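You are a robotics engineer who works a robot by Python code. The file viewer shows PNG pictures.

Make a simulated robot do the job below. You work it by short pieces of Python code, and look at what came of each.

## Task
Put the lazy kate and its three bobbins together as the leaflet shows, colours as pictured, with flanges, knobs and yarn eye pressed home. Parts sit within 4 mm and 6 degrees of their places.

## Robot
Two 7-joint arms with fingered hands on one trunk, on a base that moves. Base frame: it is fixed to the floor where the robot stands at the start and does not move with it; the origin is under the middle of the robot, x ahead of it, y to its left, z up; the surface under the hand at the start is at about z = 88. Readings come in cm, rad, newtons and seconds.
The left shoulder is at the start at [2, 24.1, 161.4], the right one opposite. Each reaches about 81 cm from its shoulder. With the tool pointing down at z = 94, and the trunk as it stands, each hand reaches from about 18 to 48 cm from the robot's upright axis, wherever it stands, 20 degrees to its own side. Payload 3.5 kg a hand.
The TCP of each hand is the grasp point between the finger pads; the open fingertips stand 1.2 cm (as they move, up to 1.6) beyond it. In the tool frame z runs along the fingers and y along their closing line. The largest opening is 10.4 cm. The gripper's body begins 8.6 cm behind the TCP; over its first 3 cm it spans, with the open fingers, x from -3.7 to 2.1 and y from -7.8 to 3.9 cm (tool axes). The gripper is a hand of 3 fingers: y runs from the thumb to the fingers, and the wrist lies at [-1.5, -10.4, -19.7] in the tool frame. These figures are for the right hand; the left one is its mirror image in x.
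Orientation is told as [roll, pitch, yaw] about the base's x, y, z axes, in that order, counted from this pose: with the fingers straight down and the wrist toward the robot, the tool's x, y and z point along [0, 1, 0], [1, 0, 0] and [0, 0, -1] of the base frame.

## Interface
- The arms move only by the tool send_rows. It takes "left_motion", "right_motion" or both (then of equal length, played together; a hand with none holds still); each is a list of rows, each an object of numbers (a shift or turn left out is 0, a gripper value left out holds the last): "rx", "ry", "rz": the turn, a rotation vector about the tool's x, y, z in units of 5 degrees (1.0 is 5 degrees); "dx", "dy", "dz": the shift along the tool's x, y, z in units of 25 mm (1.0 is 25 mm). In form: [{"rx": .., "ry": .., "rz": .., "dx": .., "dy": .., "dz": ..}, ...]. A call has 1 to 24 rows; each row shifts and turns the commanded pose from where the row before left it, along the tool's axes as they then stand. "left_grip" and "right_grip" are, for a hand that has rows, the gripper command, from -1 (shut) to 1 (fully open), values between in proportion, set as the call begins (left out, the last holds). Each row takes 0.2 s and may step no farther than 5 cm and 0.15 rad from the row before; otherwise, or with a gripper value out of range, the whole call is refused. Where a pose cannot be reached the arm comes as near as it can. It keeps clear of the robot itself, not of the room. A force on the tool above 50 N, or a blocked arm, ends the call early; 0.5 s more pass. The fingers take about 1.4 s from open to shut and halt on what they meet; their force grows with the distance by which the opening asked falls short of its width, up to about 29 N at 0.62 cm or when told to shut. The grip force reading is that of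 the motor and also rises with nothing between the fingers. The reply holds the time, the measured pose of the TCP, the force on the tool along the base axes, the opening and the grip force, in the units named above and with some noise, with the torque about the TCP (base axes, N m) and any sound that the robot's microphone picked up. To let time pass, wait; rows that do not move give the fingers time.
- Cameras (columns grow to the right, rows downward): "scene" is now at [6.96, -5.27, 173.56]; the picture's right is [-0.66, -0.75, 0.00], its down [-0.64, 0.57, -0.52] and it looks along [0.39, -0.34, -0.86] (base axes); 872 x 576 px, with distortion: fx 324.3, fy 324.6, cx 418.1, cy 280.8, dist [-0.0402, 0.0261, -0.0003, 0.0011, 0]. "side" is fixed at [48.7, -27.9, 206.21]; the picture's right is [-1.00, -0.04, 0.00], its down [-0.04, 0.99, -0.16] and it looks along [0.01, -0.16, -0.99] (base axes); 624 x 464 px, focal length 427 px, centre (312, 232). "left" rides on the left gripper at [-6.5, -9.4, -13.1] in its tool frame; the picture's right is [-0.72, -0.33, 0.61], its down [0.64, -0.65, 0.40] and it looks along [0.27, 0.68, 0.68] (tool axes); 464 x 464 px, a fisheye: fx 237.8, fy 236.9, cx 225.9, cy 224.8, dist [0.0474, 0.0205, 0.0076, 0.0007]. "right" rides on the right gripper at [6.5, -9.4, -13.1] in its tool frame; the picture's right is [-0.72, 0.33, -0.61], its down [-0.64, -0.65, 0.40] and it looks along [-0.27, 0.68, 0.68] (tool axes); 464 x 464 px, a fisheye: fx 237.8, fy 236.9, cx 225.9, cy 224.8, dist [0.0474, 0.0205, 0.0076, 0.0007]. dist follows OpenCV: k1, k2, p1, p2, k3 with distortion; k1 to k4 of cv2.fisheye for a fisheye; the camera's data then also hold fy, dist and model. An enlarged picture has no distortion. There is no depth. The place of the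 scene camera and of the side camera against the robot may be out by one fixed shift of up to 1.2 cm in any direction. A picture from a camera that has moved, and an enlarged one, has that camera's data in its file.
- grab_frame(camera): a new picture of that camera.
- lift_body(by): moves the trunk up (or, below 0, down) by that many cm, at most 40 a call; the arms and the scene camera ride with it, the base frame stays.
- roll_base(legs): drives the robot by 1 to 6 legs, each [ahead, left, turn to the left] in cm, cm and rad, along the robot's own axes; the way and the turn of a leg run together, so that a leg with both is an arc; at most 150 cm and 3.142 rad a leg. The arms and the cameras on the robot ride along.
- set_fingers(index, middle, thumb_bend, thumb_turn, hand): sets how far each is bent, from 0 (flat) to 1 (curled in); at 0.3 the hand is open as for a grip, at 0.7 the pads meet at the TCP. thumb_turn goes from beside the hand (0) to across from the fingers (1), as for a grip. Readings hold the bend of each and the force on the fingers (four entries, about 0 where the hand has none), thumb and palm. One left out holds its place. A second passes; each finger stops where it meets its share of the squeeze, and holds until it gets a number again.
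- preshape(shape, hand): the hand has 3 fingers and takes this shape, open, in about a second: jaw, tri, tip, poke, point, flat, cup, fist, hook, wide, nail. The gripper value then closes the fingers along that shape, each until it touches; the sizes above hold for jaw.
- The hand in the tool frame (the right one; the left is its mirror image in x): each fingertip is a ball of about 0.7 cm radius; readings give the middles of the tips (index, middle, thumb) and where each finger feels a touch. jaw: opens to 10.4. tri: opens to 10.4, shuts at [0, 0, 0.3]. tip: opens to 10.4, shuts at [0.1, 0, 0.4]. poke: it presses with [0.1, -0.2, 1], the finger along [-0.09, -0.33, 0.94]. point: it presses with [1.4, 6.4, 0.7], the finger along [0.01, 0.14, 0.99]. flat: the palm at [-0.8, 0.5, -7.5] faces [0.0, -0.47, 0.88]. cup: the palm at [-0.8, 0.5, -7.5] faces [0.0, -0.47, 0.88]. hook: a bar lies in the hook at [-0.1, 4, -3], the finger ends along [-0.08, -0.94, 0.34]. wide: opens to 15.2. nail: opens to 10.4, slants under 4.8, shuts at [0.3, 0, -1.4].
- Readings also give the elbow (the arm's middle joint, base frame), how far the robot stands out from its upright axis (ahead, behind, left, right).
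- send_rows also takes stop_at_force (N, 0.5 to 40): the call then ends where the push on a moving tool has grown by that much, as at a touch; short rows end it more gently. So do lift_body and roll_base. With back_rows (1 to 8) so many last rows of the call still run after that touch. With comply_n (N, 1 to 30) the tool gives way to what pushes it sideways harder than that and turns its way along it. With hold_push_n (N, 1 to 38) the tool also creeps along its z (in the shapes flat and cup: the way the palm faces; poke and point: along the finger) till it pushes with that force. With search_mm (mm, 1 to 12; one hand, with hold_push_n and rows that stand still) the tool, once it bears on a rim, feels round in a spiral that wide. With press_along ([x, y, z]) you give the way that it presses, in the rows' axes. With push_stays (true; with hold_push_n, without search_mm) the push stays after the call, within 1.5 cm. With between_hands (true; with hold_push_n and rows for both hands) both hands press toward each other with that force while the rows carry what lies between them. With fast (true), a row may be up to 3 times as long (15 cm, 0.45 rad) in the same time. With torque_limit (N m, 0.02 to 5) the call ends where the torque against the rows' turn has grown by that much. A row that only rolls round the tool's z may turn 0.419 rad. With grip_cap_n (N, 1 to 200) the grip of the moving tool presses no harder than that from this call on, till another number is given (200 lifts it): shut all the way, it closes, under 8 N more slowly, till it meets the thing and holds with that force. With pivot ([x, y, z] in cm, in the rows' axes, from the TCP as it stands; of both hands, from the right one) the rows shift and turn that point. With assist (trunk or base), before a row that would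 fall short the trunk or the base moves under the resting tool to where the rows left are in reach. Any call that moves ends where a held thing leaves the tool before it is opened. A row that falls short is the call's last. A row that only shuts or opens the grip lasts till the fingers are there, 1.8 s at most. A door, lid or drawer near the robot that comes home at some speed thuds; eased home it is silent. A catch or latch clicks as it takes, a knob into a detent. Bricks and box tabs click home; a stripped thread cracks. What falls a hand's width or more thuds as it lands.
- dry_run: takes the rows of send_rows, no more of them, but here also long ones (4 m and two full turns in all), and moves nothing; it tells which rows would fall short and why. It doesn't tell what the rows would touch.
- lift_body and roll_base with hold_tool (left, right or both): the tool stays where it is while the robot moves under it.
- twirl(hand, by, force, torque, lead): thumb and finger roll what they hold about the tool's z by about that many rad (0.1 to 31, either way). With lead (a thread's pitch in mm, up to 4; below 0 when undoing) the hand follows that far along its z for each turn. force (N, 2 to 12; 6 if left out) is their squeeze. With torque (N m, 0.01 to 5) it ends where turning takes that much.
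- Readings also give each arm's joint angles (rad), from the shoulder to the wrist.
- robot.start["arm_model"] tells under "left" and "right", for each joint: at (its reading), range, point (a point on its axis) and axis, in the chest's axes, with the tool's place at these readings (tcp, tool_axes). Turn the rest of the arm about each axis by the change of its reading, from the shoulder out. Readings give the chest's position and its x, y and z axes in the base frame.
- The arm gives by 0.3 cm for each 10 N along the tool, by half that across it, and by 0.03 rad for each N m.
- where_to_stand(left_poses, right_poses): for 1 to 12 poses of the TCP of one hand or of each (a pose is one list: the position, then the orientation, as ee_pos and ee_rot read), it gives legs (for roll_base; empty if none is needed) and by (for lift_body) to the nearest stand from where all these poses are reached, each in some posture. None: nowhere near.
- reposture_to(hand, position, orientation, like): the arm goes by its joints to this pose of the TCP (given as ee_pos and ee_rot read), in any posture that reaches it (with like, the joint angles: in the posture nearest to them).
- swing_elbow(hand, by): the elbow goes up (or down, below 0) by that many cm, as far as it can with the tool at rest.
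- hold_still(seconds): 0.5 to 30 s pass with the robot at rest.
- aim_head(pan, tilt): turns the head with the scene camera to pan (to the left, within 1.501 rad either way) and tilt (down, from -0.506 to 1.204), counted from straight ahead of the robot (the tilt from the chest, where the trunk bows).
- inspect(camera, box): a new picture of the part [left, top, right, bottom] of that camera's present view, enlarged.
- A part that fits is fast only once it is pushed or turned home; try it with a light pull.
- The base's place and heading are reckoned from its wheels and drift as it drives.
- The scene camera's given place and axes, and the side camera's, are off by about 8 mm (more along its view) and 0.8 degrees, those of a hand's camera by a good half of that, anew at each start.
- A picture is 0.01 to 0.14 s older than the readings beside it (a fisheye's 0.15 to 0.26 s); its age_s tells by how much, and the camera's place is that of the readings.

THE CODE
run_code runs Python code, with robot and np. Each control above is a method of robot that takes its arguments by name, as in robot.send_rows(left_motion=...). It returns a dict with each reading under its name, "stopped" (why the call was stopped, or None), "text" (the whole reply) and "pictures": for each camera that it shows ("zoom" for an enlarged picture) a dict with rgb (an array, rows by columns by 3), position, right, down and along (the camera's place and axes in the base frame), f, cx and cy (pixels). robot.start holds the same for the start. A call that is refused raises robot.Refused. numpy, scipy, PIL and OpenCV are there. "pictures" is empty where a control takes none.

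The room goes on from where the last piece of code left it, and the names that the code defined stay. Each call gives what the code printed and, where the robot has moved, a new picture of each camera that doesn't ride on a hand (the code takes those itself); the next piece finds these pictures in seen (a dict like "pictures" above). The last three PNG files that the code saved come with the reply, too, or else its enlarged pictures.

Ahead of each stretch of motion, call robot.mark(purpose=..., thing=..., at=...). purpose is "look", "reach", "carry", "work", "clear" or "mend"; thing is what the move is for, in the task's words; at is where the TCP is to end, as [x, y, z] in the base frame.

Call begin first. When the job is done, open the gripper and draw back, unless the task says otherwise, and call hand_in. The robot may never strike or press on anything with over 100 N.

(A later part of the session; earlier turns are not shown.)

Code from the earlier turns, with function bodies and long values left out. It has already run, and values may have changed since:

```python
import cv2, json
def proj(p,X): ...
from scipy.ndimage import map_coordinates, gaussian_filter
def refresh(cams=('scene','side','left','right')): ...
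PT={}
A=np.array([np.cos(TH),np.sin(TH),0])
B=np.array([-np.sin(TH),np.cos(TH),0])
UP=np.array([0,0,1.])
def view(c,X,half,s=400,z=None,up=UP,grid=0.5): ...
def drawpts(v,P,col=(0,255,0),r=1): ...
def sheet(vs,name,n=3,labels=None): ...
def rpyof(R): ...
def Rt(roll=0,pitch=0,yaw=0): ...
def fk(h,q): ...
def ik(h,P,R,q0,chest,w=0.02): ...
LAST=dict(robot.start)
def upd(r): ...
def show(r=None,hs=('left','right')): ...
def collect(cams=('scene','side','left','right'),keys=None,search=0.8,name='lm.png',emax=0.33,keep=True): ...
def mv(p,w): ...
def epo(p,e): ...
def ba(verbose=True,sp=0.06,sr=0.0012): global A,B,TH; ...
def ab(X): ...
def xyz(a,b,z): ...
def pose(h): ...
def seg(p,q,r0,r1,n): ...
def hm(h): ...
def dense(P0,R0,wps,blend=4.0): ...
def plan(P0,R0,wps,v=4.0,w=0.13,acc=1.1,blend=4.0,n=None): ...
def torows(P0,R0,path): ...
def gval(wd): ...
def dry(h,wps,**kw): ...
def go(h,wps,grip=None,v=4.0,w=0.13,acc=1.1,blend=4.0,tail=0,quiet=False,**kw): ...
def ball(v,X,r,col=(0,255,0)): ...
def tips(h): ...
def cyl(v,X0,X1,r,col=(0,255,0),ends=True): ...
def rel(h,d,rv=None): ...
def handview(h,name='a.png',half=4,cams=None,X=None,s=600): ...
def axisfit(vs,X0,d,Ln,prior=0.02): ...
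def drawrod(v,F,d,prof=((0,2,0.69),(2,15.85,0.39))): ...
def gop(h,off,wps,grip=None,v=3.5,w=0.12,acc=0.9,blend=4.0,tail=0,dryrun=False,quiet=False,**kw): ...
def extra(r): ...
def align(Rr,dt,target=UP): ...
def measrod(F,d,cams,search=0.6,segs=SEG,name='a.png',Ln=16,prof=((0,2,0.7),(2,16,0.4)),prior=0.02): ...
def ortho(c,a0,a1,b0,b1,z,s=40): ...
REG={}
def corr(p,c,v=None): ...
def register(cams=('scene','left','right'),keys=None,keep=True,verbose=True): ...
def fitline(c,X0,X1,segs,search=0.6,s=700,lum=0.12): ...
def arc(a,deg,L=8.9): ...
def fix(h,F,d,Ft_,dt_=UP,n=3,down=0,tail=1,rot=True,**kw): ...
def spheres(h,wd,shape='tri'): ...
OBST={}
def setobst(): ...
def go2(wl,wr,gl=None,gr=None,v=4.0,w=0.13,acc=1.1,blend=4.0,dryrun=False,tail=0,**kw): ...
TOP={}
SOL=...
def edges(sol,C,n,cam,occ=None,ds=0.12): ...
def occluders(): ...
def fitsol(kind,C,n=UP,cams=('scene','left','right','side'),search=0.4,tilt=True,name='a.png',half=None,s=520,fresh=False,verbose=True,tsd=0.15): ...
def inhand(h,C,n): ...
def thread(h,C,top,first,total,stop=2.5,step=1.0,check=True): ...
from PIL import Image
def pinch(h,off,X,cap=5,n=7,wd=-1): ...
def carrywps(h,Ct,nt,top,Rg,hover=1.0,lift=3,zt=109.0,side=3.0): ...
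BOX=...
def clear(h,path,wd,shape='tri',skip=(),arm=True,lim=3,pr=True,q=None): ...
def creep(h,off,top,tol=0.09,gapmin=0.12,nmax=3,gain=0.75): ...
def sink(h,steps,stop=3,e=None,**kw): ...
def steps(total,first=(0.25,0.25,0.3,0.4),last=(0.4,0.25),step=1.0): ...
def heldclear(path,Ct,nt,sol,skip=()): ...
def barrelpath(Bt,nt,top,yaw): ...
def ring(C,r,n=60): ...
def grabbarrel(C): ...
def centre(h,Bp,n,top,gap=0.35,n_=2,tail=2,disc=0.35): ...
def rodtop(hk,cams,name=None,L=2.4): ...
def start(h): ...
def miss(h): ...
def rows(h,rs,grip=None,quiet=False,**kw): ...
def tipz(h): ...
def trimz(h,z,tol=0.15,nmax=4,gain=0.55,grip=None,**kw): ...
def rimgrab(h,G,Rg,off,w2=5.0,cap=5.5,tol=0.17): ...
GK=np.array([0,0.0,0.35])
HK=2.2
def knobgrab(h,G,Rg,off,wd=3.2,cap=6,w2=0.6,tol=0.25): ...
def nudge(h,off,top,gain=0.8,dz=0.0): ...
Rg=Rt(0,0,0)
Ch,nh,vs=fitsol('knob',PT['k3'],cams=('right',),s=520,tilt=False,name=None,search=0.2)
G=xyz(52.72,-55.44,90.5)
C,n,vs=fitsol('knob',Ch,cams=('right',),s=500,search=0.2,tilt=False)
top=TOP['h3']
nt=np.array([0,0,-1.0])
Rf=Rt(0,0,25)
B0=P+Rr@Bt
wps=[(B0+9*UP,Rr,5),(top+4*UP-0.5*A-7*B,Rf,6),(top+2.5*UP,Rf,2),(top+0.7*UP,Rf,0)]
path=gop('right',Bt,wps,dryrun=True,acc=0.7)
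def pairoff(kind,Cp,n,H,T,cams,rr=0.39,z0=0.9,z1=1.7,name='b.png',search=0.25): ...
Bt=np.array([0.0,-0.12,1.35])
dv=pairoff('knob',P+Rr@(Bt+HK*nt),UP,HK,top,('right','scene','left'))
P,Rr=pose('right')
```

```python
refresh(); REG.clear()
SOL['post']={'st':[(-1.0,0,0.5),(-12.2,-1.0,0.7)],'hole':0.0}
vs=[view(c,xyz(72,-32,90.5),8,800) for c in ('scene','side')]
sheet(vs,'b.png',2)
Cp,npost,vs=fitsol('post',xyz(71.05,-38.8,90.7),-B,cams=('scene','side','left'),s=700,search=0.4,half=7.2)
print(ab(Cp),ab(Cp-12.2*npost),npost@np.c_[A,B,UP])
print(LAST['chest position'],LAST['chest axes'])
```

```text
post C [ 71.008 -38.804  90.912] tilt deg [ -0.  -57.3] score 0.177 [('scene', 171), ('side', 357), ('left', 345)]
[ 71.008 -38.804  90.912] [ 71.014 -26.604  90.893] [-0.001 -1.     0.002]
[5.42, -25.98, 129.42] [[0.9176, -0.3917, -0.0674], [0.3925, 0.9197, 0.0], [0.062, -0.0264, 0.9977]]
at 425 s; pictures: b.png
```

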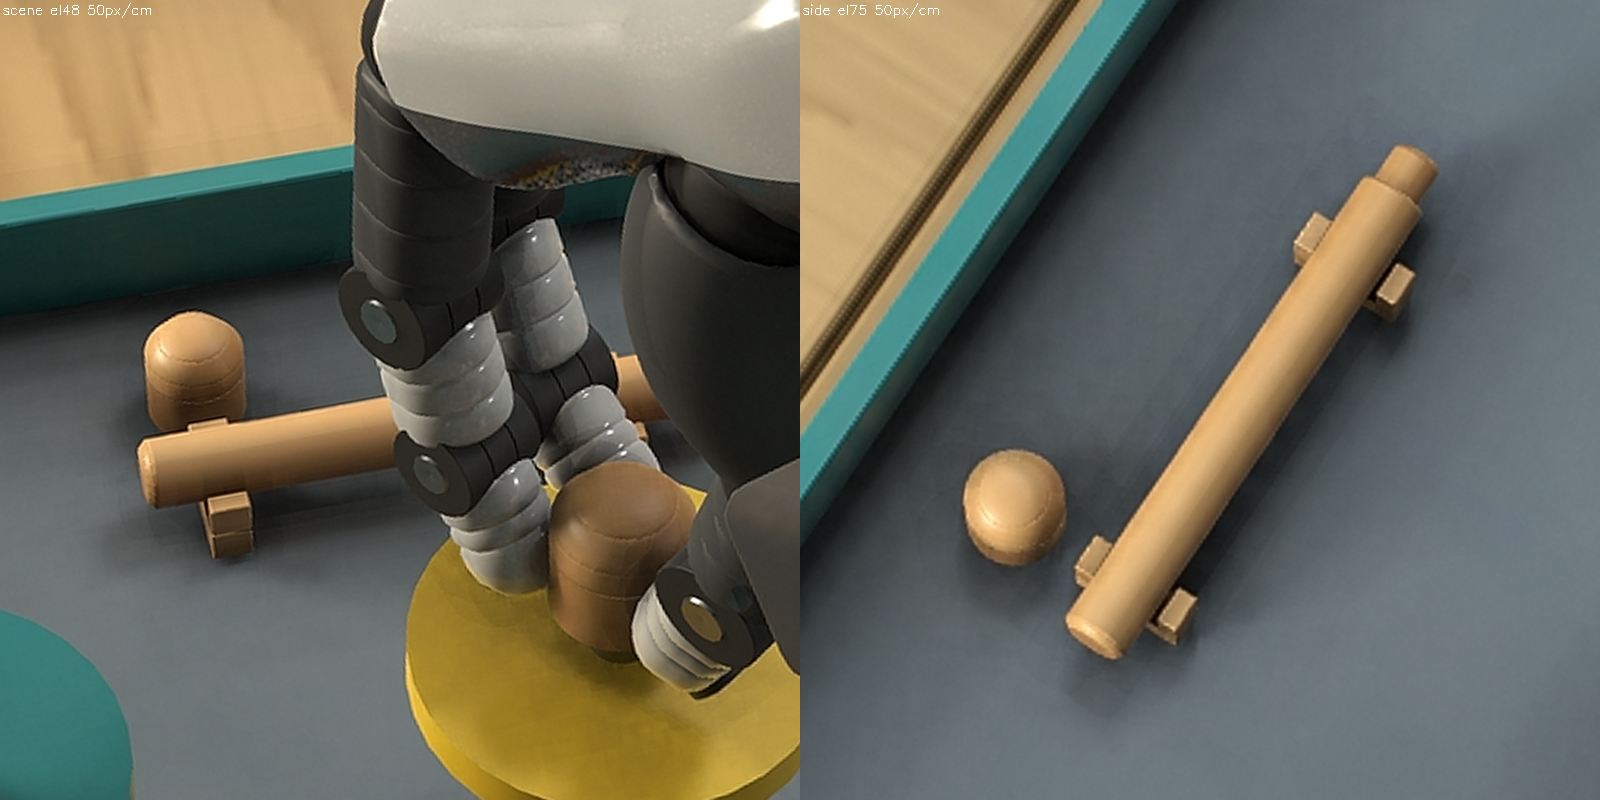

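```python
sheet(vs,'a.png',3)
OBST['K3']=(54.77,-31.12,105,107.4,1.0)
BOX['post']=((70.3,-38.8,90.2),(71.72,-26.6,91.6))
BOX['cr1']=((69.75,-28.4,89),(72.3,-27.55,90.85)); BOX['cr2']=((69.75,-36.9,89),(72.3,-36.0,90.85))
Image.fromarray(ortho('side',68,78,-40,-24,90.8,s=60)['rgb'] if isinstance(ortho('side',68,78,-40,-24,90.8,s=60),dict) else np.array(ortho('side',68,78,-40,-24,90.8,s=60))).save('b.png')
G=xyz(*ab(PT['k2'])[:2],90.45); q0=np.array([1.2,0.7,-1.5,1.3,1.7,-0.7,-0.65])
for sh in ('tip','tri'):
  for yaw in (60,70,80,90):
    for roll in (-10,-17,-24):
        Rg=Rt(roll,0,yaw); print(sh,yaw,roll,end=' ')
        clear('right',[(G+x*UP-Rg@GK,Rg) for x in (6,3,1,0)],3.0,sh,skip=('k2','floor'),q=q0,lim=2.5)
```

```text
tip 60 -10 clearance {'post': (-0.36, 3, 29), 'U3': (0.48, 3, 10), 'back': (0.82, 3, 16), 'cr1': (1.06, 3, 28), 'B3': (2.36, 3, 10), 'K3': (2.48, 1, 10)} ik 0.0 [1.27, 0.27, -1.57, 0.93, 1.48, -0.62, -0.51]
tip 60 -17 clearance {'U3': (-0.95, 2, 10), 'post': (-0.46, 3, 29), 'B3': (0.85, 3, 10), 'back': (0.99, 3, 16), 'K3': (1.04, 1, 10), 'cr1': (1.05, 3, 28), 'B3t': (1.3, 3, 10), 'rod3': (1.63, 1, 10)} ik 0.0 [1.25, 0.31, -1.57, 1.06, 1.16, -0.59, -0.27]
tip 60 -24 clearance {'U3': (-2.19, 1, 10), 'post': (-0.56, 3, 29), 'B3': (-0.38, 2, 10), 'K3': (-0.19, 0, 10), 'B3t': (0.07, 2, 10), 'rod3': (0.41, 3, 10), 'cr1': (1.05, 3, 28), 'back': (1.14, 3, 16)} ik 0.0 [1.18, 0.33, -1.5, 1.17, 0.83, -0.64, -0.11]
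tip 70 -10 clearance {'post': (0.01, 3, 30), 'cr1': (1.34, 3, 28), 'back': (1.43, 3, 16), 'U3': (2.18, 3, 10)} ik 0.0 [1.25, 0.23, -1.49, 0.8, 1.69, -0.71, -0.91]
tip 70 -17 clearance {'post': (-0.15, 3, 30), 'U3': (0.69, 2, 10), 'cr1': (1.33, 3, 28), 'back': (1.61, 3, 16), 'B3': (2.48, 3, 10)} ik 0.0 [1.26, 0.3, -1.57, 0.98, 1.48, -0.59, -0.71]
tip 70 -24 clearance {'U3': (-0.65, 1, 10), 'post': (-0.3, 3, 30), 'B3': (1.15, 2, 10), 'cr1': (1.33, 3, 28), 'K3': (1.35, 0, 10), 'B3t': (1.6, 2, 10), 'back': (1.78, 3, 16), 'rod3': (1.95, 3, 10)} ik 0.0 [1.23, 0.35, -1.57, 1.12, 1.16, -0.53, -0.47]
tip 80 -10 clearance {'post': (0.48, 3, 30), 'cr1': (1.61, 3, 28), 'back': (2.06, 3, 16)} ik 0.0 [1.24, 0.15, -1.39, 0.6, 1.82, -0.86, -1.28]
tip 80 -17 clearance {'post': (0.26, 3, 30), 'cr1': (1.6, 3, 28), 'back': (2.18, 3, 14)} ik 0.0 [1.23, 0.27, -1.47, 0.86, 1.69, -0.69, -1.12]
tip 80 -24 clearance {'post': (0.04, 3, 30), 'cr1': (1.6, 3, 28), 'U3': (1.88, 1, 10), 'back': (2.17, 2, 14)} ik 0.0 [1.23, 0.34, -1.55, 1.03, 1.52, -0.54, -0.96]
tip 90 -10 clearance {'post': (1.08, 3, 30), 'cr1': (1.44, 3, 14), 'back': (2.33, 3, 28)} ik 0.3 [1.26, -0.03, -1.1, 0.2, 1.72, -1.06, -1.69]
tip 90 -17 clearance {'post': (0.84, 3, 30), 'cr1': (1.44, 3, 14), 'back': (2.33, 2, 28)} ik 0.0 [1.21, 0.2, -1.37, 0.68, 1.82, -0.85, -1.48]
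tip 90 -24 clearance {'post': (0.6, 3, 30), 'cr1': (1.45, 3, 14), 'back': (2.34, 3, 28)} ik 0.0 [1.19, 0.3, -1.42, 0.91, 1.73, -0.68, -1.39]
tri 60 -10 clearance {'post': (-0.36, 3, 31), 'back': (-0.03, 3, 24), 'U3': (0.48, 3, 10), 'cr1': (1.06, 3, 30), 'B3': (2.36, 3, 10), 'K3': (2.48, 1, 10)} ik 0.0 [1.27, 0.27, -1.57, 0.93, 1.48, -0.62, -0.51]
tri 60 -17 clearance {'U3': (-0.95, 2, 10), 'post': (-0.46, 3, 31), 'back': (0.16, 3, 24), 'B3': (0.85, 3, 10), 'K3': (1.04, 1, 10), 'cr1': (1.05, 3, 30), 'B3t': (1.3, 3, 10), 'rod3': (1.63, 1, 10)} ik 0.0 [1.25, 0.31, -1.57, 1.06, 1.16, -0.59, -0.27]
tri 60 -24 clearance {'U3': (-2.19, 1, 10), 'post': (-0.56, 3, 31), 'B3': (-0.38, 2, 10), 'K3': (-0.19, 0, 10), 'B3t': (0.07, 2, 10), 'back': (0.36, 3, 24), 'rod3': (0.41, 3, 10), 'cr1': (1.05, 3, 30)} ik 0.0 [1.18, 0.33, -1.5, 1.17, 0.83, -0.64, -0.11]
tri 70 -10 clearance {'post': (0.01, 3, 32), 'back': (0.5, 3, 24), 'cr1': (1.34, 3, 30), 'U3': (2.18, 3, 10)} ik 0.0 [1.25, 0.23, -1.49, 0.8, 1.69, -0.71, -0.91]
tri 70 -17 clearance {'post': (-0.15, 3, 32), 'U3': (0.69, 2, 10), 'back': (0.71, 3, 24), 'cr1': (1.33, 3, 30), 'B3': (2.48, 3, 10)} ik 0.0 [1.26, 0.3, -1.57, 0.98, 1.48, -0.59, -0.71]
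tri 70 -24 clearance {'U3': (-0.65, 1, 10), 'post': (-0.3, 3, 32), 'back': (0.92, 3, 24), 'B3': (1.15, 2, 10), 'cr1': (1.33, 3, 30), 'K3': (1.35, 0, 10), 'B3t': (1.6, 2, 10), 'rod3': (1.95, 3, 10)} ik 0.0 [1.23, 0.35, -1.57, 1.12, 1.16, -0.53, -0.47]
tri 80 -10 clearance {'post': (0.48, 3, 32), 'back': (1.09, 3, 24), 'cr1': (1.34, 3, 14)} ik 0.0 [1.24, 0.15, -1.39, 0.6, 1.82, -0.86, -1.28]
tri 80 -17 clearance {'post': (0.26, 3, 32), 'back': (1.24, 3, 22), 'cr1': (1.35, 3, 14)} ik 0.0 [1.23, 0.27, -1.47, 0.86, 1.69, -0.69, -1.12]
tri 80 -24 clearance {'post': (0.04, 3, 32), 'back': (1.27, 2, 22), 'cr1': (1.36, 3, 14), 'U3': (1.88, 1, 10)} ik 0.0 [1.23, 0.34, -1.55, 1.03, 1.52, -0.54, -0.96]
tri 90 -10 clearance {'post': (0.8, 3, 14), 'cr1': (1.04, 3, 14), 'back': (1.58, 2, 22)} ik 0.3 [1.26, -0.03, -1.1, 0.2, 1.72, -1.06, -1.69]
tri 90 -17 clearance {'post': (0.82, 3, 14), 'cr1': (1.05, 3, 14), 'back': (1.61, 3, 22)} ik 0.0 [1.21, 0.2, -1.37, 0.68, 1.82, -0.85, -1.48]
tri 90 -24 clearance {'post': (0.6, 3, 32), 'cr1': (1.06, 3, 14), 'back': (1.64, 2, 22)} ik 0.0 [1.19, 0.3, -1.42, 0.91, 1.73, -0.68, -1.39]
at 425 s; pictures: b.png
```

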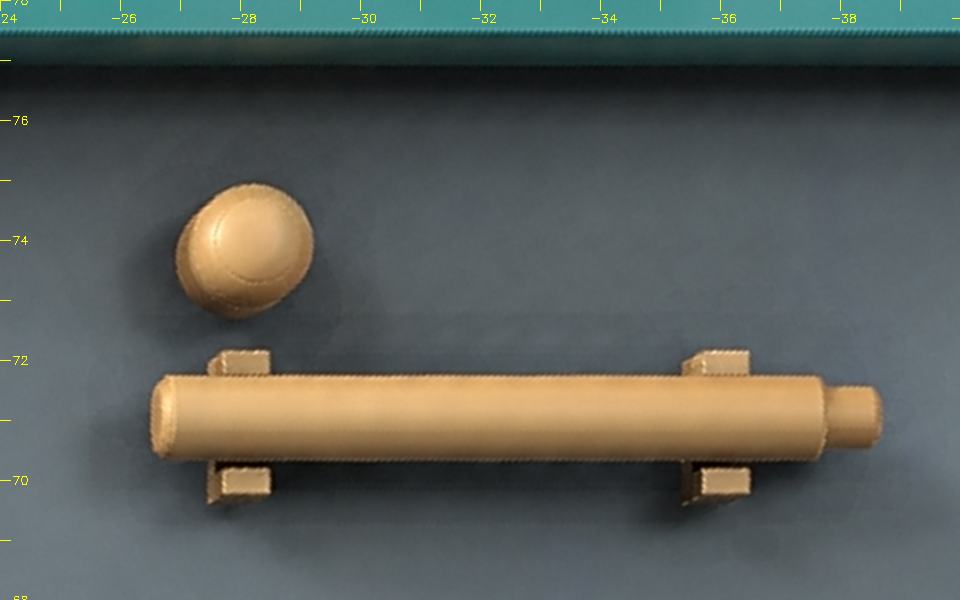

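```python
BOX['cr1']=((69.8,-28.5,89),(72.17,-27.7,90.85)); BOX['cr2']=((69.8,-36.5,89),(72.17,-35.7,90.85))
Rg=Rt(-15,0,88); G=xyz(*ab(PT['k2'])[:2],90.45)
P,Rr=pose('right'); G0=P+Rr@GK
wps=[(G0+5*UP,Rr,2.5),(xyz(68,-30,109),Rt(-8,0,60),6),(G+10*UP-1.5*A,Rg,4),(G+2.4*UP,Rg,0)]
path=gop('right',GK,wps,dryrun=True,acc=0.6,w=0.11); res=clear('right',path+[(G-Rg@GK,Rg)],3.2,'tri'); print([ab(p[0]).round(1).tolist() for p in path])
print(robot.dry_run(right_motion=torows(*start('right'),path+[(G-Rg@GK,Rg)]))['text'][:500])
q=np.array(LAST['right_joint angles']); ch=(np.array(LAST['chest position']),np.array(LAST['chest axes']).T)
for P_,R_ in path:
    q,e,pts=ik('right',P_,R_,q,ch); print(np.round(q,2))
```

```text
19 rows every row is in reach
clearance {'floor': (0.33, 19, 14), 'K3': (0.52, 1, 30), 'k2': (0.6, 19, 30), 'post': (0.78, 19, 32), 'rod3': (1.12, 0, 30), 'U3': (1.13, 0, 30), 'cr1': (1.39, 19, 14), 'back': (1.52, 19, 22), 'B3t': (2.25, 0, 30), 'B3': (2.9, 0, 30)} ik 0.0 [1.24, 0.18, -1.44, 0.64, 1.89, -0.84, -1.46]
[[54.8, -31.1, 106.4], [54.8, -31.1, 107.4], [54.9, -31.1, 108.9], [55.8, -31.0, 110.6], [57.6, -30.8, 110.7], [59.8, -30.7, 110.4], [62.0, -30.5, 110.1], [64.2, -30.3, 109.7], [66.1, -30.0, 109.0], [67.8, -29.7, 107.9], [69.2, -29.4, 106.6], [70.2, -29.0, 104.9], [71.2, -28.7, 102.9], [72.3, -28.3, 100.2], [73.0, -28.2, 97.6], [73.4, -28.2, 95.6], [73.6, -28.2, 94.2], [73.8, -28.2, 93.4], [73.8, -28.2, 93.2]]
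every row is in reach
right fingertips at the last pose, as now bent (base frame): [[56.8, -54.0, 89.7], [58.3, -54.7, 90.2], [56.4, -56.8, 90.0]]
[ 1.68  0.75 -1.76  2.24  0.89 -1.15  1.23]
[ 1.7   0.75 -1.74  2.24  0.92 -1.16  1.22]
[ 1.74  0.75 -1.72  2.24  0.97 -1.18  1.21]
[ 1.77  0.75 -1.7   2.21  1.05 -1.15  1.11]
[ 1.77  0.74 -1.7   2.13  1.09 -1.08  0.96]
[ 1.76  0.73 -1.71  2.02  1.15 -1.    0.77]
[ 1.75  0.7  -1.71  1.91  1.23 -0.93  0.56]
[ 1.73  0.66 -1.7   1.79  1.33 -0.87  0.33]
[ 1.7   0.62 -1.69  1.68  1.42 -0.84  0.1 ]
[ 1.65  0.59 -1.67  1.56  1.51 -0.82 -0.13]
[ 1.6   0.54 -1.63  1.45  1.6  -0.81 -0.37]
[ 1.54  0.5  -1.6   1.35  1.67 -0.82 -0.59]
[ 1.48  0.45 -1.56  1.23  1.74 -0.83 -0.82]
[ 1.41  0.39 -1.52  1.09  1.8  -0.85 -1.05]
[ 1.36  0.33 -1.5   0.97  1.83 -0.86 -1.19]
[ 1.33  0.29 -1.48  0.88  1.85 -0.85 -1.26]
[ 1.3   0.26 -1.47  0.81  1.86 -0.85 -1.32]
[ 1.29  0.24 -1.46  0.76  1.87 -0.85 -1.35]
[ 1.28  0.23 -1.46  0.75  1.87 -0.85 -1.37]
at 425 s; pictures: scene, side
```

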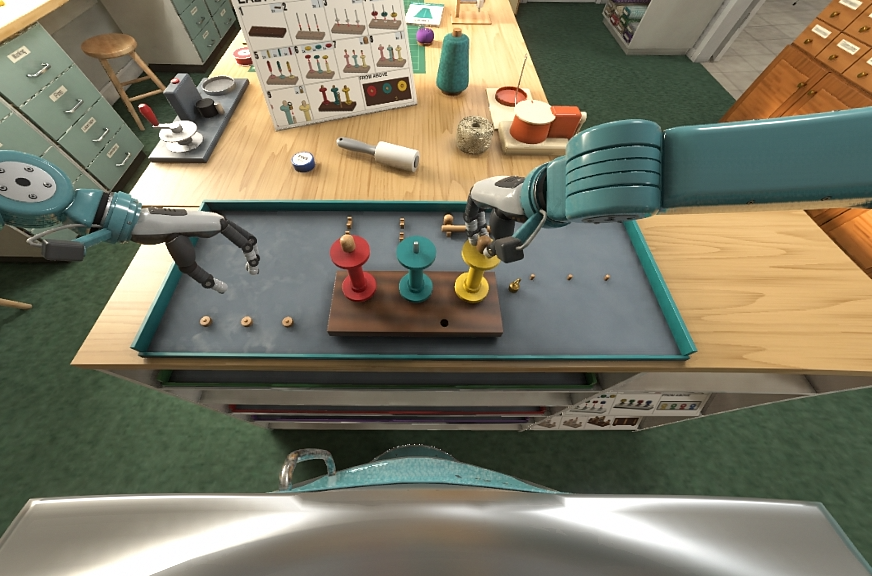

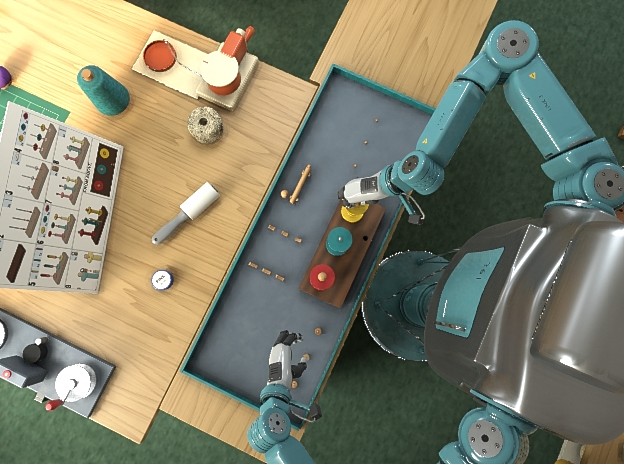

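```python
robot.mark(purpose='clear',thing='second knob',at=list(pose('right')[0]+5*UP))
rows('right',[{},{}],grip=gval(3.3),quiet=True)
robot.mark(purpose='reach',thing='third knob',at=list(G))
gop('right',GK,wps,acc=0.6,w=0.11,tail=2)
refresh()
Ch,nh,vs=fitsol('knob',PT['k2'],cams=('right',),s=520,tilt=False,name=None,search=0.25)
sheet([view(c,G+1*UP,4.5,520) for c in ('right','scene','side','left')],'a.png',2)
print([ab(t) for t in tips('right')])
C1,n1,vs=fitsol('knob',TOP['h3']+1.2*UP,cams=('scene','side'),s=400,name=None)
```

```text
21 rows; miss [-0.014  0.016 -0.082] [ 0.1   0.07 -0.04]
t 431.0 stopped: None
  right pos [ 73.827 -28.188  93.106] rpy [-14.9  -0.1  88. ] F [0.2, 0.4, 0.4] w 3.2 gf 0.0 q [1.283, 0.222, -1.456, 0.733, 1.874, -0.853, -1.374] elb [ 45. -49. 120.]
   tips [[0.95, 2.41, 0.41], [-0.89, 2.32, 0.36], [0.0, -2.45, 0.25]] ff [0.0, 0.1, 0.0, 0.0, 0.0, 0.0] touch None
knob C [ 73.835 -28.388  91.592] tilt deg [0. 0.] score 0.205 [('right', 166)]
[array([ 73.101, -25.75 ,  92.468]), array([ 74.862, -25.903,  92.99 ]), array([ 73.804, -30.638,  92.862])]
knob C [ 54.73  -31.148 107.31 ] tilt deg [-0.2  0.2] score 0.183 [('scene', 175), ('side', 178)]
at 431 s; pictures: scene, side, a.png
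```

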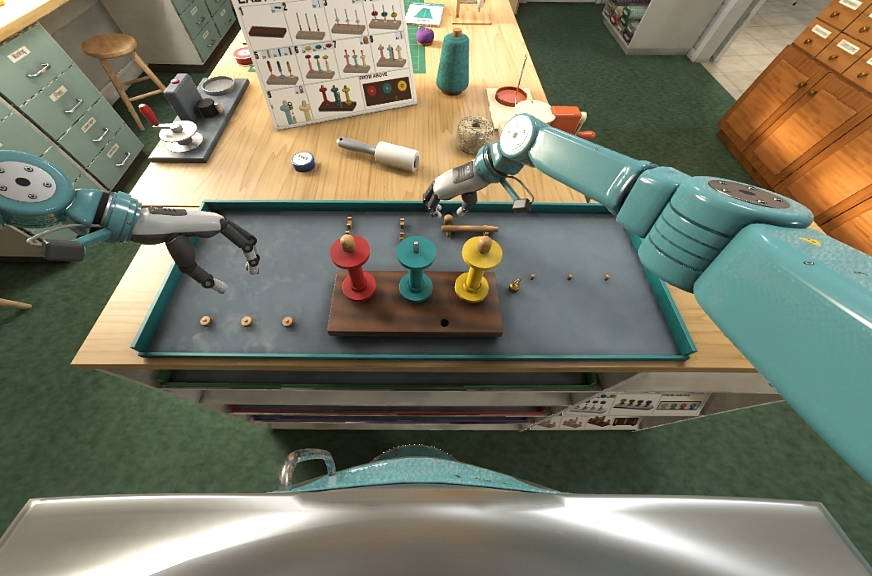

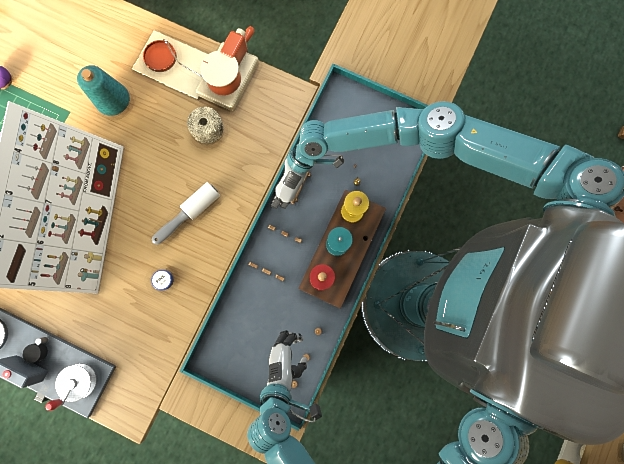

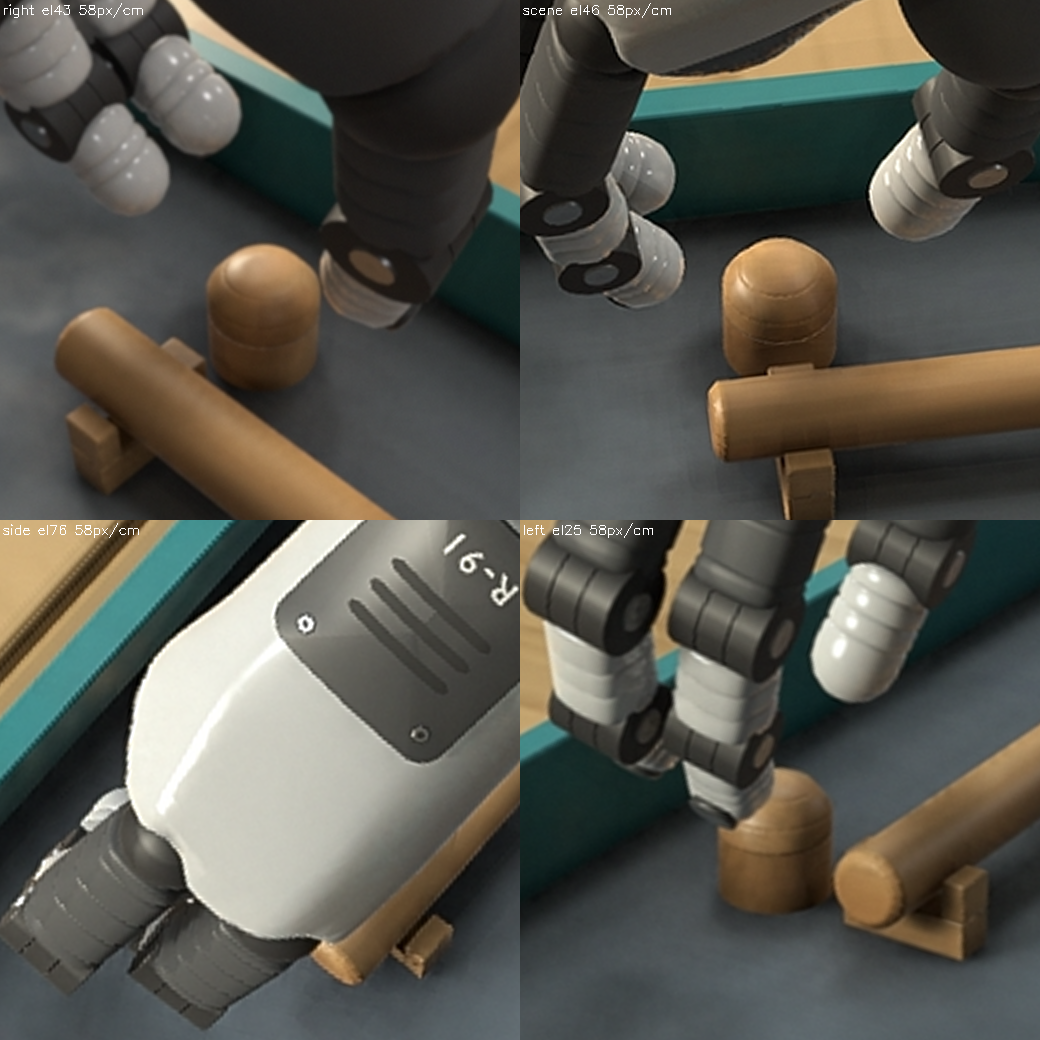

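```python
import inspect as _i
print(OBST.keys(), BOX.keys(), SOL.keys())
show()
```

```text
dict_keys(['eye', 'rod1', 'rod2', 'rod3', 'k2', 'L1', 'L1h', 'L2', 'L2h', 'L3', 'L3h', 'B2', 'B2t', 'B3', 'B3t', 'B1', 'B1t', 'U1', 'U3', 'U2', 'K1', 'K3']) dict_keys(['board', 'back', 'floor', 'lwall', 'rwall', 'post', 'front', 'cr1', 'cr2']) dict_keys(['washer', 'lower', 'upper', 'barrel', 'knob', 'rod', 'post'])
t 431.0 stopped: None
  left pos [ 52.17    6.829 100.906] rpy [-25.1   0.1 -45.3] F [-0.7, 0.0, 0.9] w 3.56 gf 0.1 q [0.942, 1.292, -1.122, 1.775, 2.035, -0.944, -0.466] elb [ 26.  31. 124.]
  right pos [ 73.827 -28.188  93.106] rpy [-14.9  -0.1  88. ] F [0.2, 0.4, 0.4] w 3.2 gf 0.0 q [1.283, 0.222, -1.456, 0.733, 1.874, -0.853, -1.374] elb [ 45. -49. 120.]
at 431 s; pictures: none, as the robot has not moved
```

```python
Rg=Rt(-15,0,88)
G=xyz(73.85,-28.34,90.5)
clear('right',[(G-Rg@np.array(GK),Rg)],3.2,skip=('k2',))
robot.mark(purpose='reach',thing='third knob',at=(G-Rg@np.array(GK)).tolist())
ok=knobgrab('right',G,Rg,GK); print(ok)
refresh(('right','scene','side'))
Ck,nk,vs=fitsol('knob',xyz(73.84,-28.38,91.58),UP,cams=('right',),tilt=False,search=0.3,name='a.png')
print(inhand('right',Ck,nk))
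```

```text
clearance {'floor': (0.38, 0, 14), 'post': (0.73, 0, 32), 'cr1': (1.23, 0, 14), 'back': (1.6, 0, 22), 'cr2': (2.94, 0, 32)} ik 0.0 [1.24, 0.19, -1.44, 0.66, 1.89, -0.84, -1.45]
tips [ 73.798 -28.24   90.436] want [ 73.85 -28.34  90.5 ]
t 434.3 stopped: None
  right pos [ 73.74  -28.214  90.756] rpy [-14.9  -0.1  88. ] F [0.9, 0.6, -0.1] w 1.62 gf 4.3 q [1.239, 0.182, -1.429, 0.642, 1.881, -0.846, -1.452] elb [ 45. -48. 119.]
   tips [[0.93, 1.33, 0.29], [-0.95, 1.48, 0.43], [-0.01, -1.39, 0.22]] ff [1.1, 2.7, 0.1, 0.0, 3.5, 0.0] tq [-0.03, -0.05, -0.01]
[array([ 72.964, -26.855,  90.238]), array([ 74.821, -26.771,  90.587]), array([ 73.757, -29.605,  90.545])]
True
knob C [ 73.986 -27.911  91.377] tilt deg [0. 0.] score 0.145 [('right', 115)]
(array([-0.386,  0.312, -0.539]), array([-0.257,  0.001, -0.966]))
at 434 s; pictures: scene, side, a.png
```

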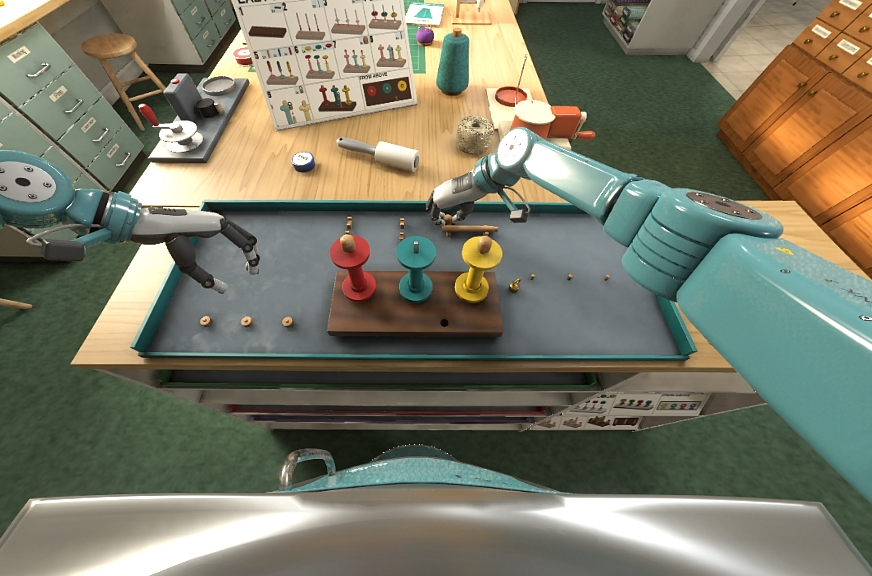

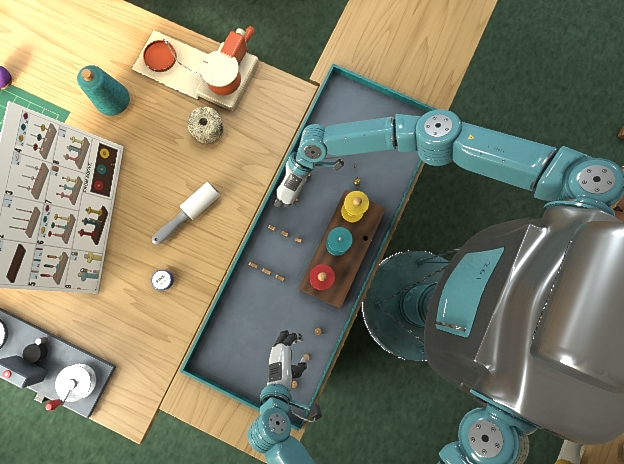

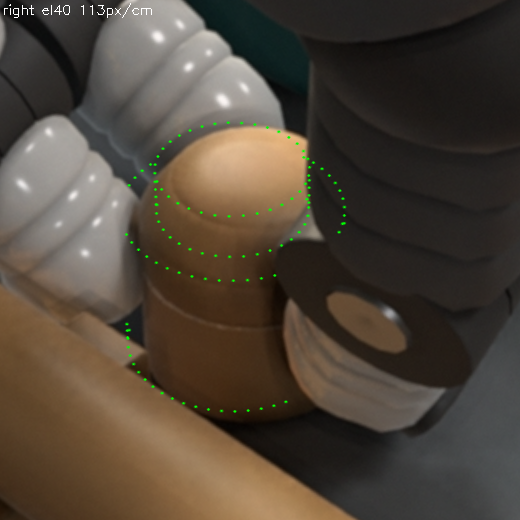

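```python
OBST.pop('k2',None)
Ck,nk,vs=fitsol('knob',xyz(73.93,-28.06,91.55),UP,cams=('right',),tilt=True,search=0.12,name='a.png')
Ct,nt=inhand('right',Ck,nk); print(Ct,nt)
# what posture options for the placing
for R2 in [Rt(-15,0,88),Rt(-15,0,60),Rt(0,0,88),Rt(0,0,60)]:
    Pp=TOP['h2']+0.7*UP-R2@(Ct-HK*nt)
    print(ab(Pp)); clear('right',[(Pp,R2),(Pp-1.8*UP,R2)],3.3,skip=('rod2',))
```

```text
knob C [ 74.065 -27.79   91.436] tilt deg [ 6. 11.] score 0.155 [('right', 119)]
[-0.474  0.436 -0.576] [-0.345  0.196 -0.918]
[ 54.646 -21.13  108.308]
clearance {'U2': (1.05, 1, 14), 'B2t': (2.3, 1, 14), 'B2': (2.89, 1, 14)} ik 0.0 [1.31, 0.52, -1.33, 1.98, 1.2, -1.07, -0.2]
[ 54.657 -21.084 108.308]
clearance {'U2': (1.05, 1, 14), 'B2t': (2.3, 1, 14), 'B2': (2.88, 1, 14)} ik 0.0 [1.1, 0.38, -1.15, 2.09, 0.73, -1.47, 0.31]
[ 55.029 -21.143 108.283]
clearance {'U2': (1.18, 1, 30), 'B2t': (2.39, 1, 30)} ik 0.0 [1.52, 0.49, -1.54, 1.74, 1.67, -0.95, -0.35]
[ 54.989 -21.276 108.283]
clearance {'U2': (1.18, 1, 30), 'B2t': (2.4, 1, 30)} ik 0.0 [1.24, 0.48, -1.23, 1.95, 1.08, -1.22, 0.34]
at 434 s; pictures: a.png
```

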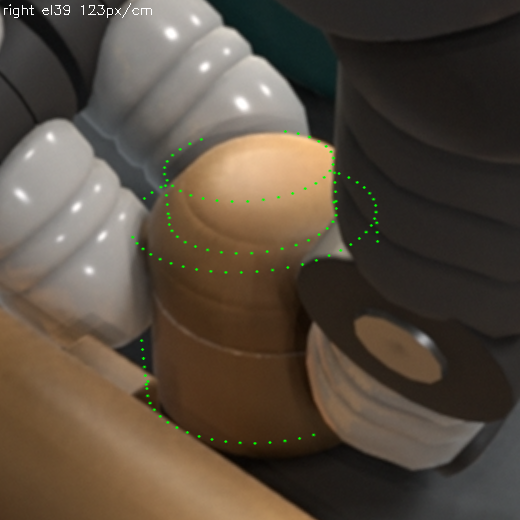

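```python
Ct,nt=inhand('right',xyz(73.93,-28.1,91.53),UP); print(Ct,nt)
Bk=Ct-HK*nt
P0,R0=pose('right'); b0=P0+R0@Bk; print(ab(b0))
R2=Rt(-15,0,80)
wps=[(b0+5.0*UP,R0,2.5),(xyz(62.5,-24,108.5),R2,4.0),(TOP['h2']+2.2*UP+0.6*A,R2,1.0),(TOP['h2']+0.8*UP,R2,0)]
path=gop('right',Bk,wps,dryrun=True,v=3.5,acc=0.8)
clear('right',path,1.7,skip=()); heldclear(path,Ct,nt,SOL['knob'])
for p,r in path: print(ab(p+r@Bk))
```

```text
[-0.378  0.121 -0.7  ] [-0.257  0.001 -0.966]
[ 73.93 -28.1   89.33]
14 rows every row is in reach
clearance {'post': (0.55, 0, 15), 'cr1': (0.62, 0, 14), 'floor': (0.88, 0, 14), 'rod2': (1.41, 13, 14), 'back': (1.62, 0, 22), 'U2': (2.91, 13, 14)} ik 0.0 [1.61, 0.53, -1.61, 2.03, 1.18, -0.92, 0.14]
held {'floor': (0.71, 0), 'rod2': (0.79, 13), 'cr1': (0.79, 0), 'post': (1.23, 1), 'back': (2.09, 0), 'U2': (2.74, 13)}
[ 73.957 -28.221  89.913]
[ 73.95  -28.188  91.12 ]
[ 73.843 -28.104  93.075]
[ 72.876 -27.724  95.564]
[ 70.889 -27.009  98.1  ]
[ 68.867 -26.284 100.607]
[ 66.845 -25.558 103.114]
[ 64.819 -24.832 105.617]
[ 62.391 -23.927 107.629]
[ 59.429 -22.767 108.414]
[ 57.048 -21.812 108.378]
[ 55.401 -21.193 108.103]
[ 54.862 -21.128 107.217]
[ 54.743 -21.128 106.94 ]
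at 434 s; pictures: scene, side
```

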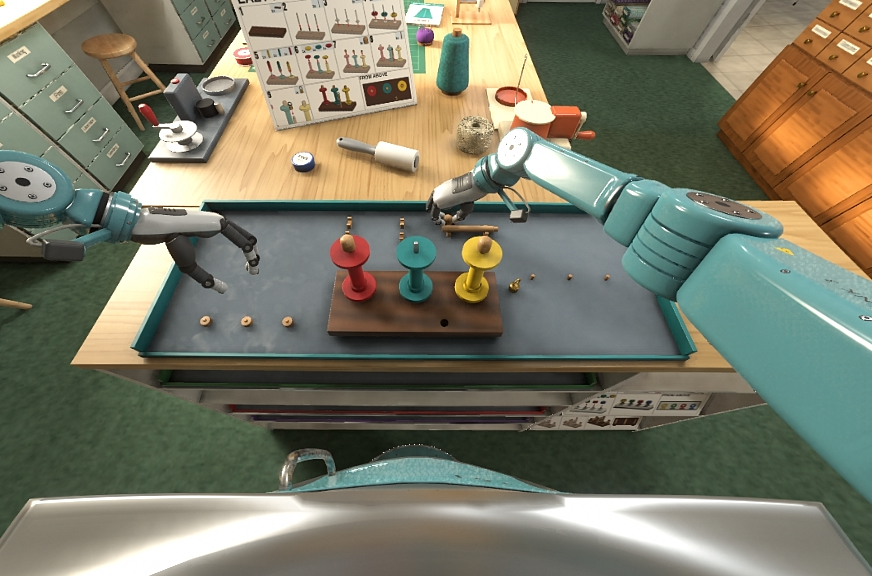

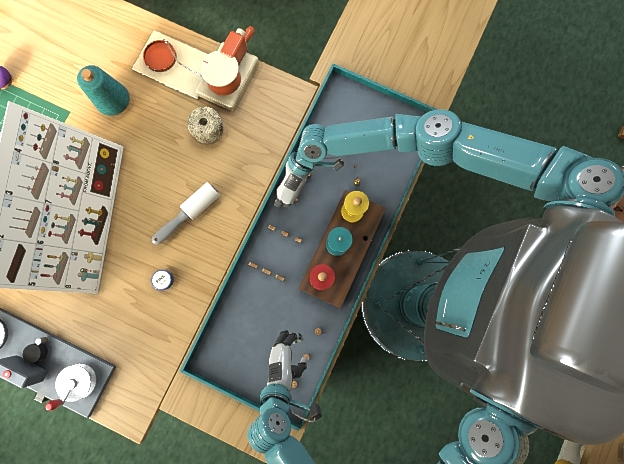

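```python
robot.mark(purpose='carry',thing='third knob',at=(TOP['h2']+0.8*UP-R2@Bk).tolist())
r=gop('right',Bk,wps,v=3.5,acc=0.8,tail=2)
refresh(('right','scene','left','side'))
P,Rr=pose('right')
Ck,nk,vs=fitsol('knob',P+Rr@Ct,Rr@nt,cams=('right','scene','left'),tilt=True,search=0.3,name='a.png')
print(ab(P+Rr@Ct), inhand('right',Ck,nk))
```

```text
16 rows; miss [ 0.028  0.164 -0.13 ] [-0.05  0.02  0.11]
t 437.6 stopped: None
  right pos [ 54.565 -21.049 108.236] rpy [-15.    0.1  80.1] F [-0.1, 0.0, 0.2] w 1.56 gf 4.4 q [1.71, 0.518, -1.738, 2.026, 1.194, -0.819, 0.188] elb [ 44. -58. 132.]
   tips [[0.93, 1.33, 0.29], [-0.8, 1.54, 0.4], [-0.11, -1.38, 0.3]] ff [1.1, 3.3, 0.0, 0.0, 3.6, 0.0] touch [[0.43, 0.95, 0.47], [-0.57, 1.03, 0.35], [-0.07, -0.82, 0.29]]
knob C [ 54.403 -20.84  109.183] tilt deg [-2.8  4.9] score 0.152 [('right', 134), ('scene', 131), ('left', 55)]
[ 54.767 -20.96  109.01 ] (array([-0.056,  0.178, -0.965]), array([-0.198,  0.075, -0.977]))
at 438 s; pictures: scene, side, a.png
```

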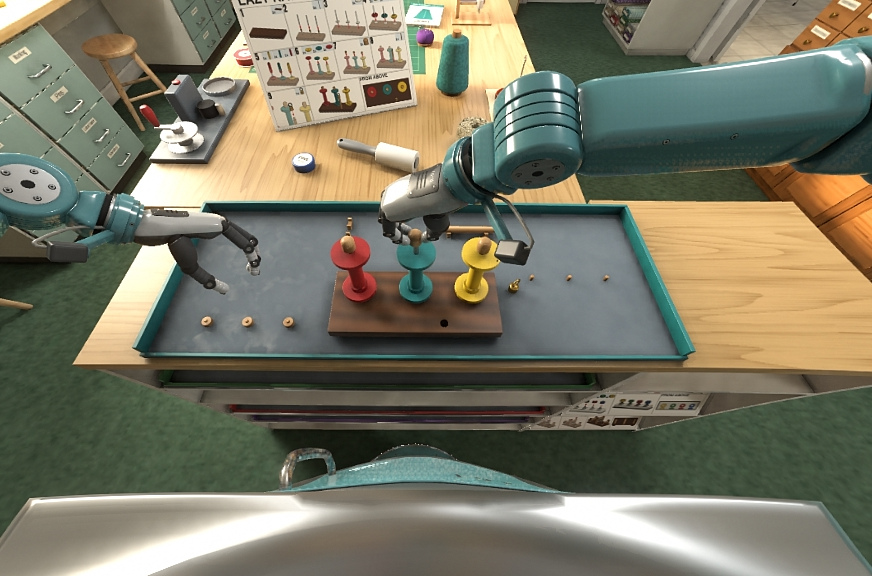

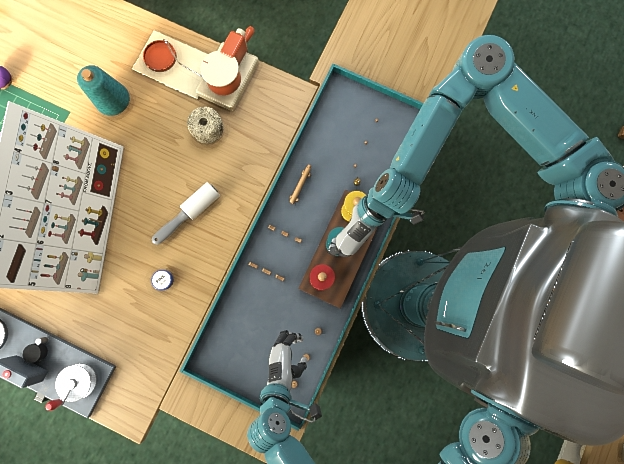

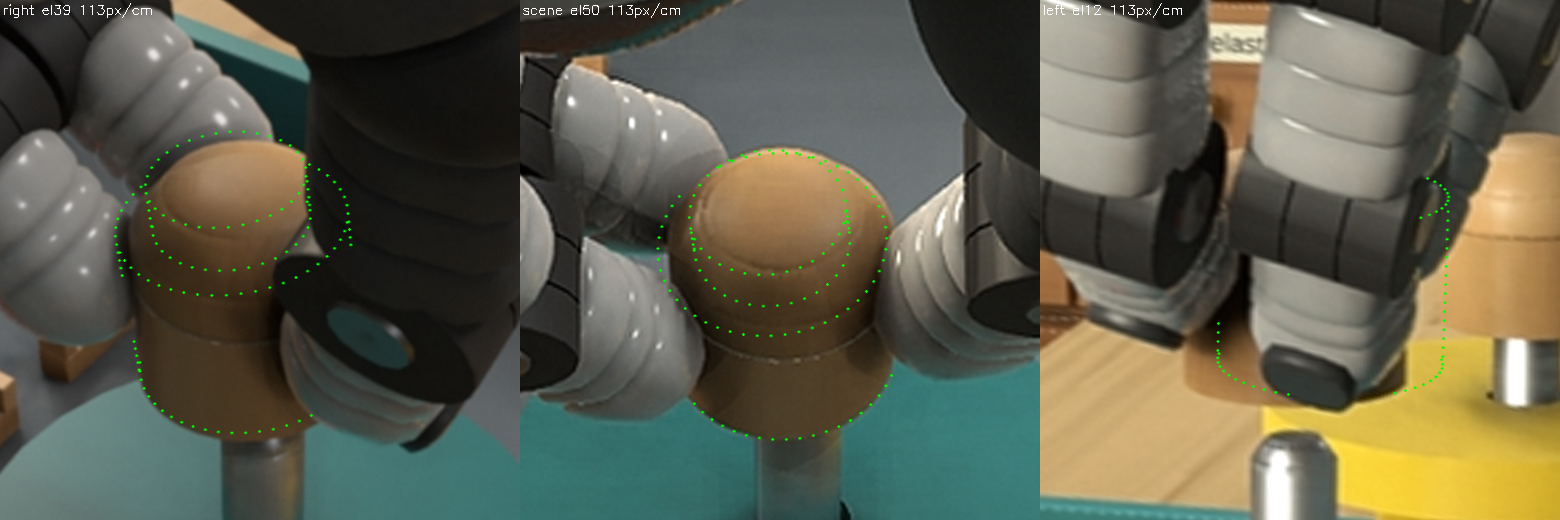

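```python
dv=pairoff('knob',P+Rr@Ct,UP,HK,TOP['h2'],('right','scene','left'))
```

```text
right right [ 0.56 -0.83] off -0.164 gap 0.82
scene right [-0. -1.] off -0.138 gap 0.82
left right [-0.97 -0.26] off 0.009 gap 0.54
offset [-0.055  0.148] res [ 0.01  -0.01   0.006]
at 438 s; pictures: b.png
```

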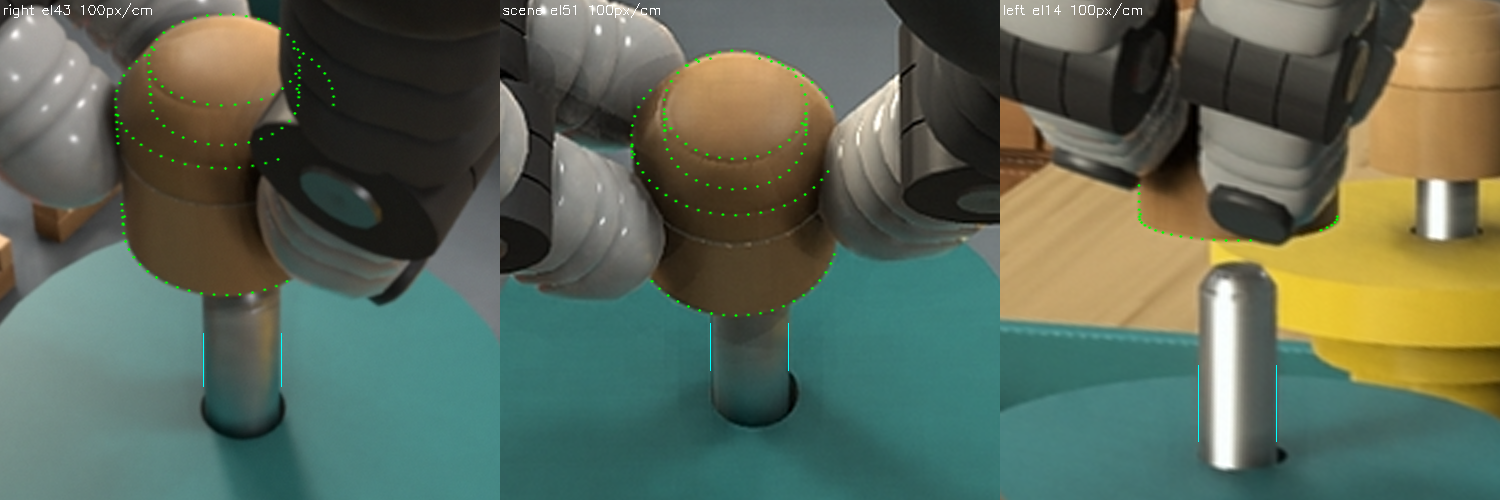

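```python
robot.mark(purpose='work',thing='third knob',at=(pose('right')[0]-dv-1.8*UP).tolist())
r=sink('right',[0.2,0.3]+[0.25]*6+[0.2,0.2,0.15],e=-1.6*dv,stop=4)
refresh(('right','scene','left'))
P,Rr=pose('right')
Ck,nk,vs=fitsol('knob',xyz(54.77,-21.12,107.3),UP,cams=('right','scene'),tilt=False,search=0.4,name='a.png')
vs=[view(c,xyz(54.77,-21.12,105.5),4,500) for c in ('left','scene','right')]; sheet(vs,'b.png',3)
```

```text
>> heard: snap
t 440.3 stopped: None
  right pos [ 54.623 -21.339 105.886] rpy [-15.    0.1  80.1] F [-0.3, -0.6, 2.8] w 1.55 gf 5.8 q [1.655, 0.518, -1.761, 2.016, 1.121, -0.796, 0.199] elb [ 45. -58. 130.]
   tips [[0.94, 1.44, 0.43], [-0.93, 1.34, 0.29], [-0.02, -1.29, 0.22]] ff [2.0, 3.2, 0.0, 0.0, 4.1, 0.1] tq [0.05, 0.03, -0.01]
knob C [ 54.77  -21.102 107.108] tilt deg [0. 0.] score 0.166 [('right', 126), ('scene', 141)]
at 440 s; pictures: scene, side, a.png, b.png
```

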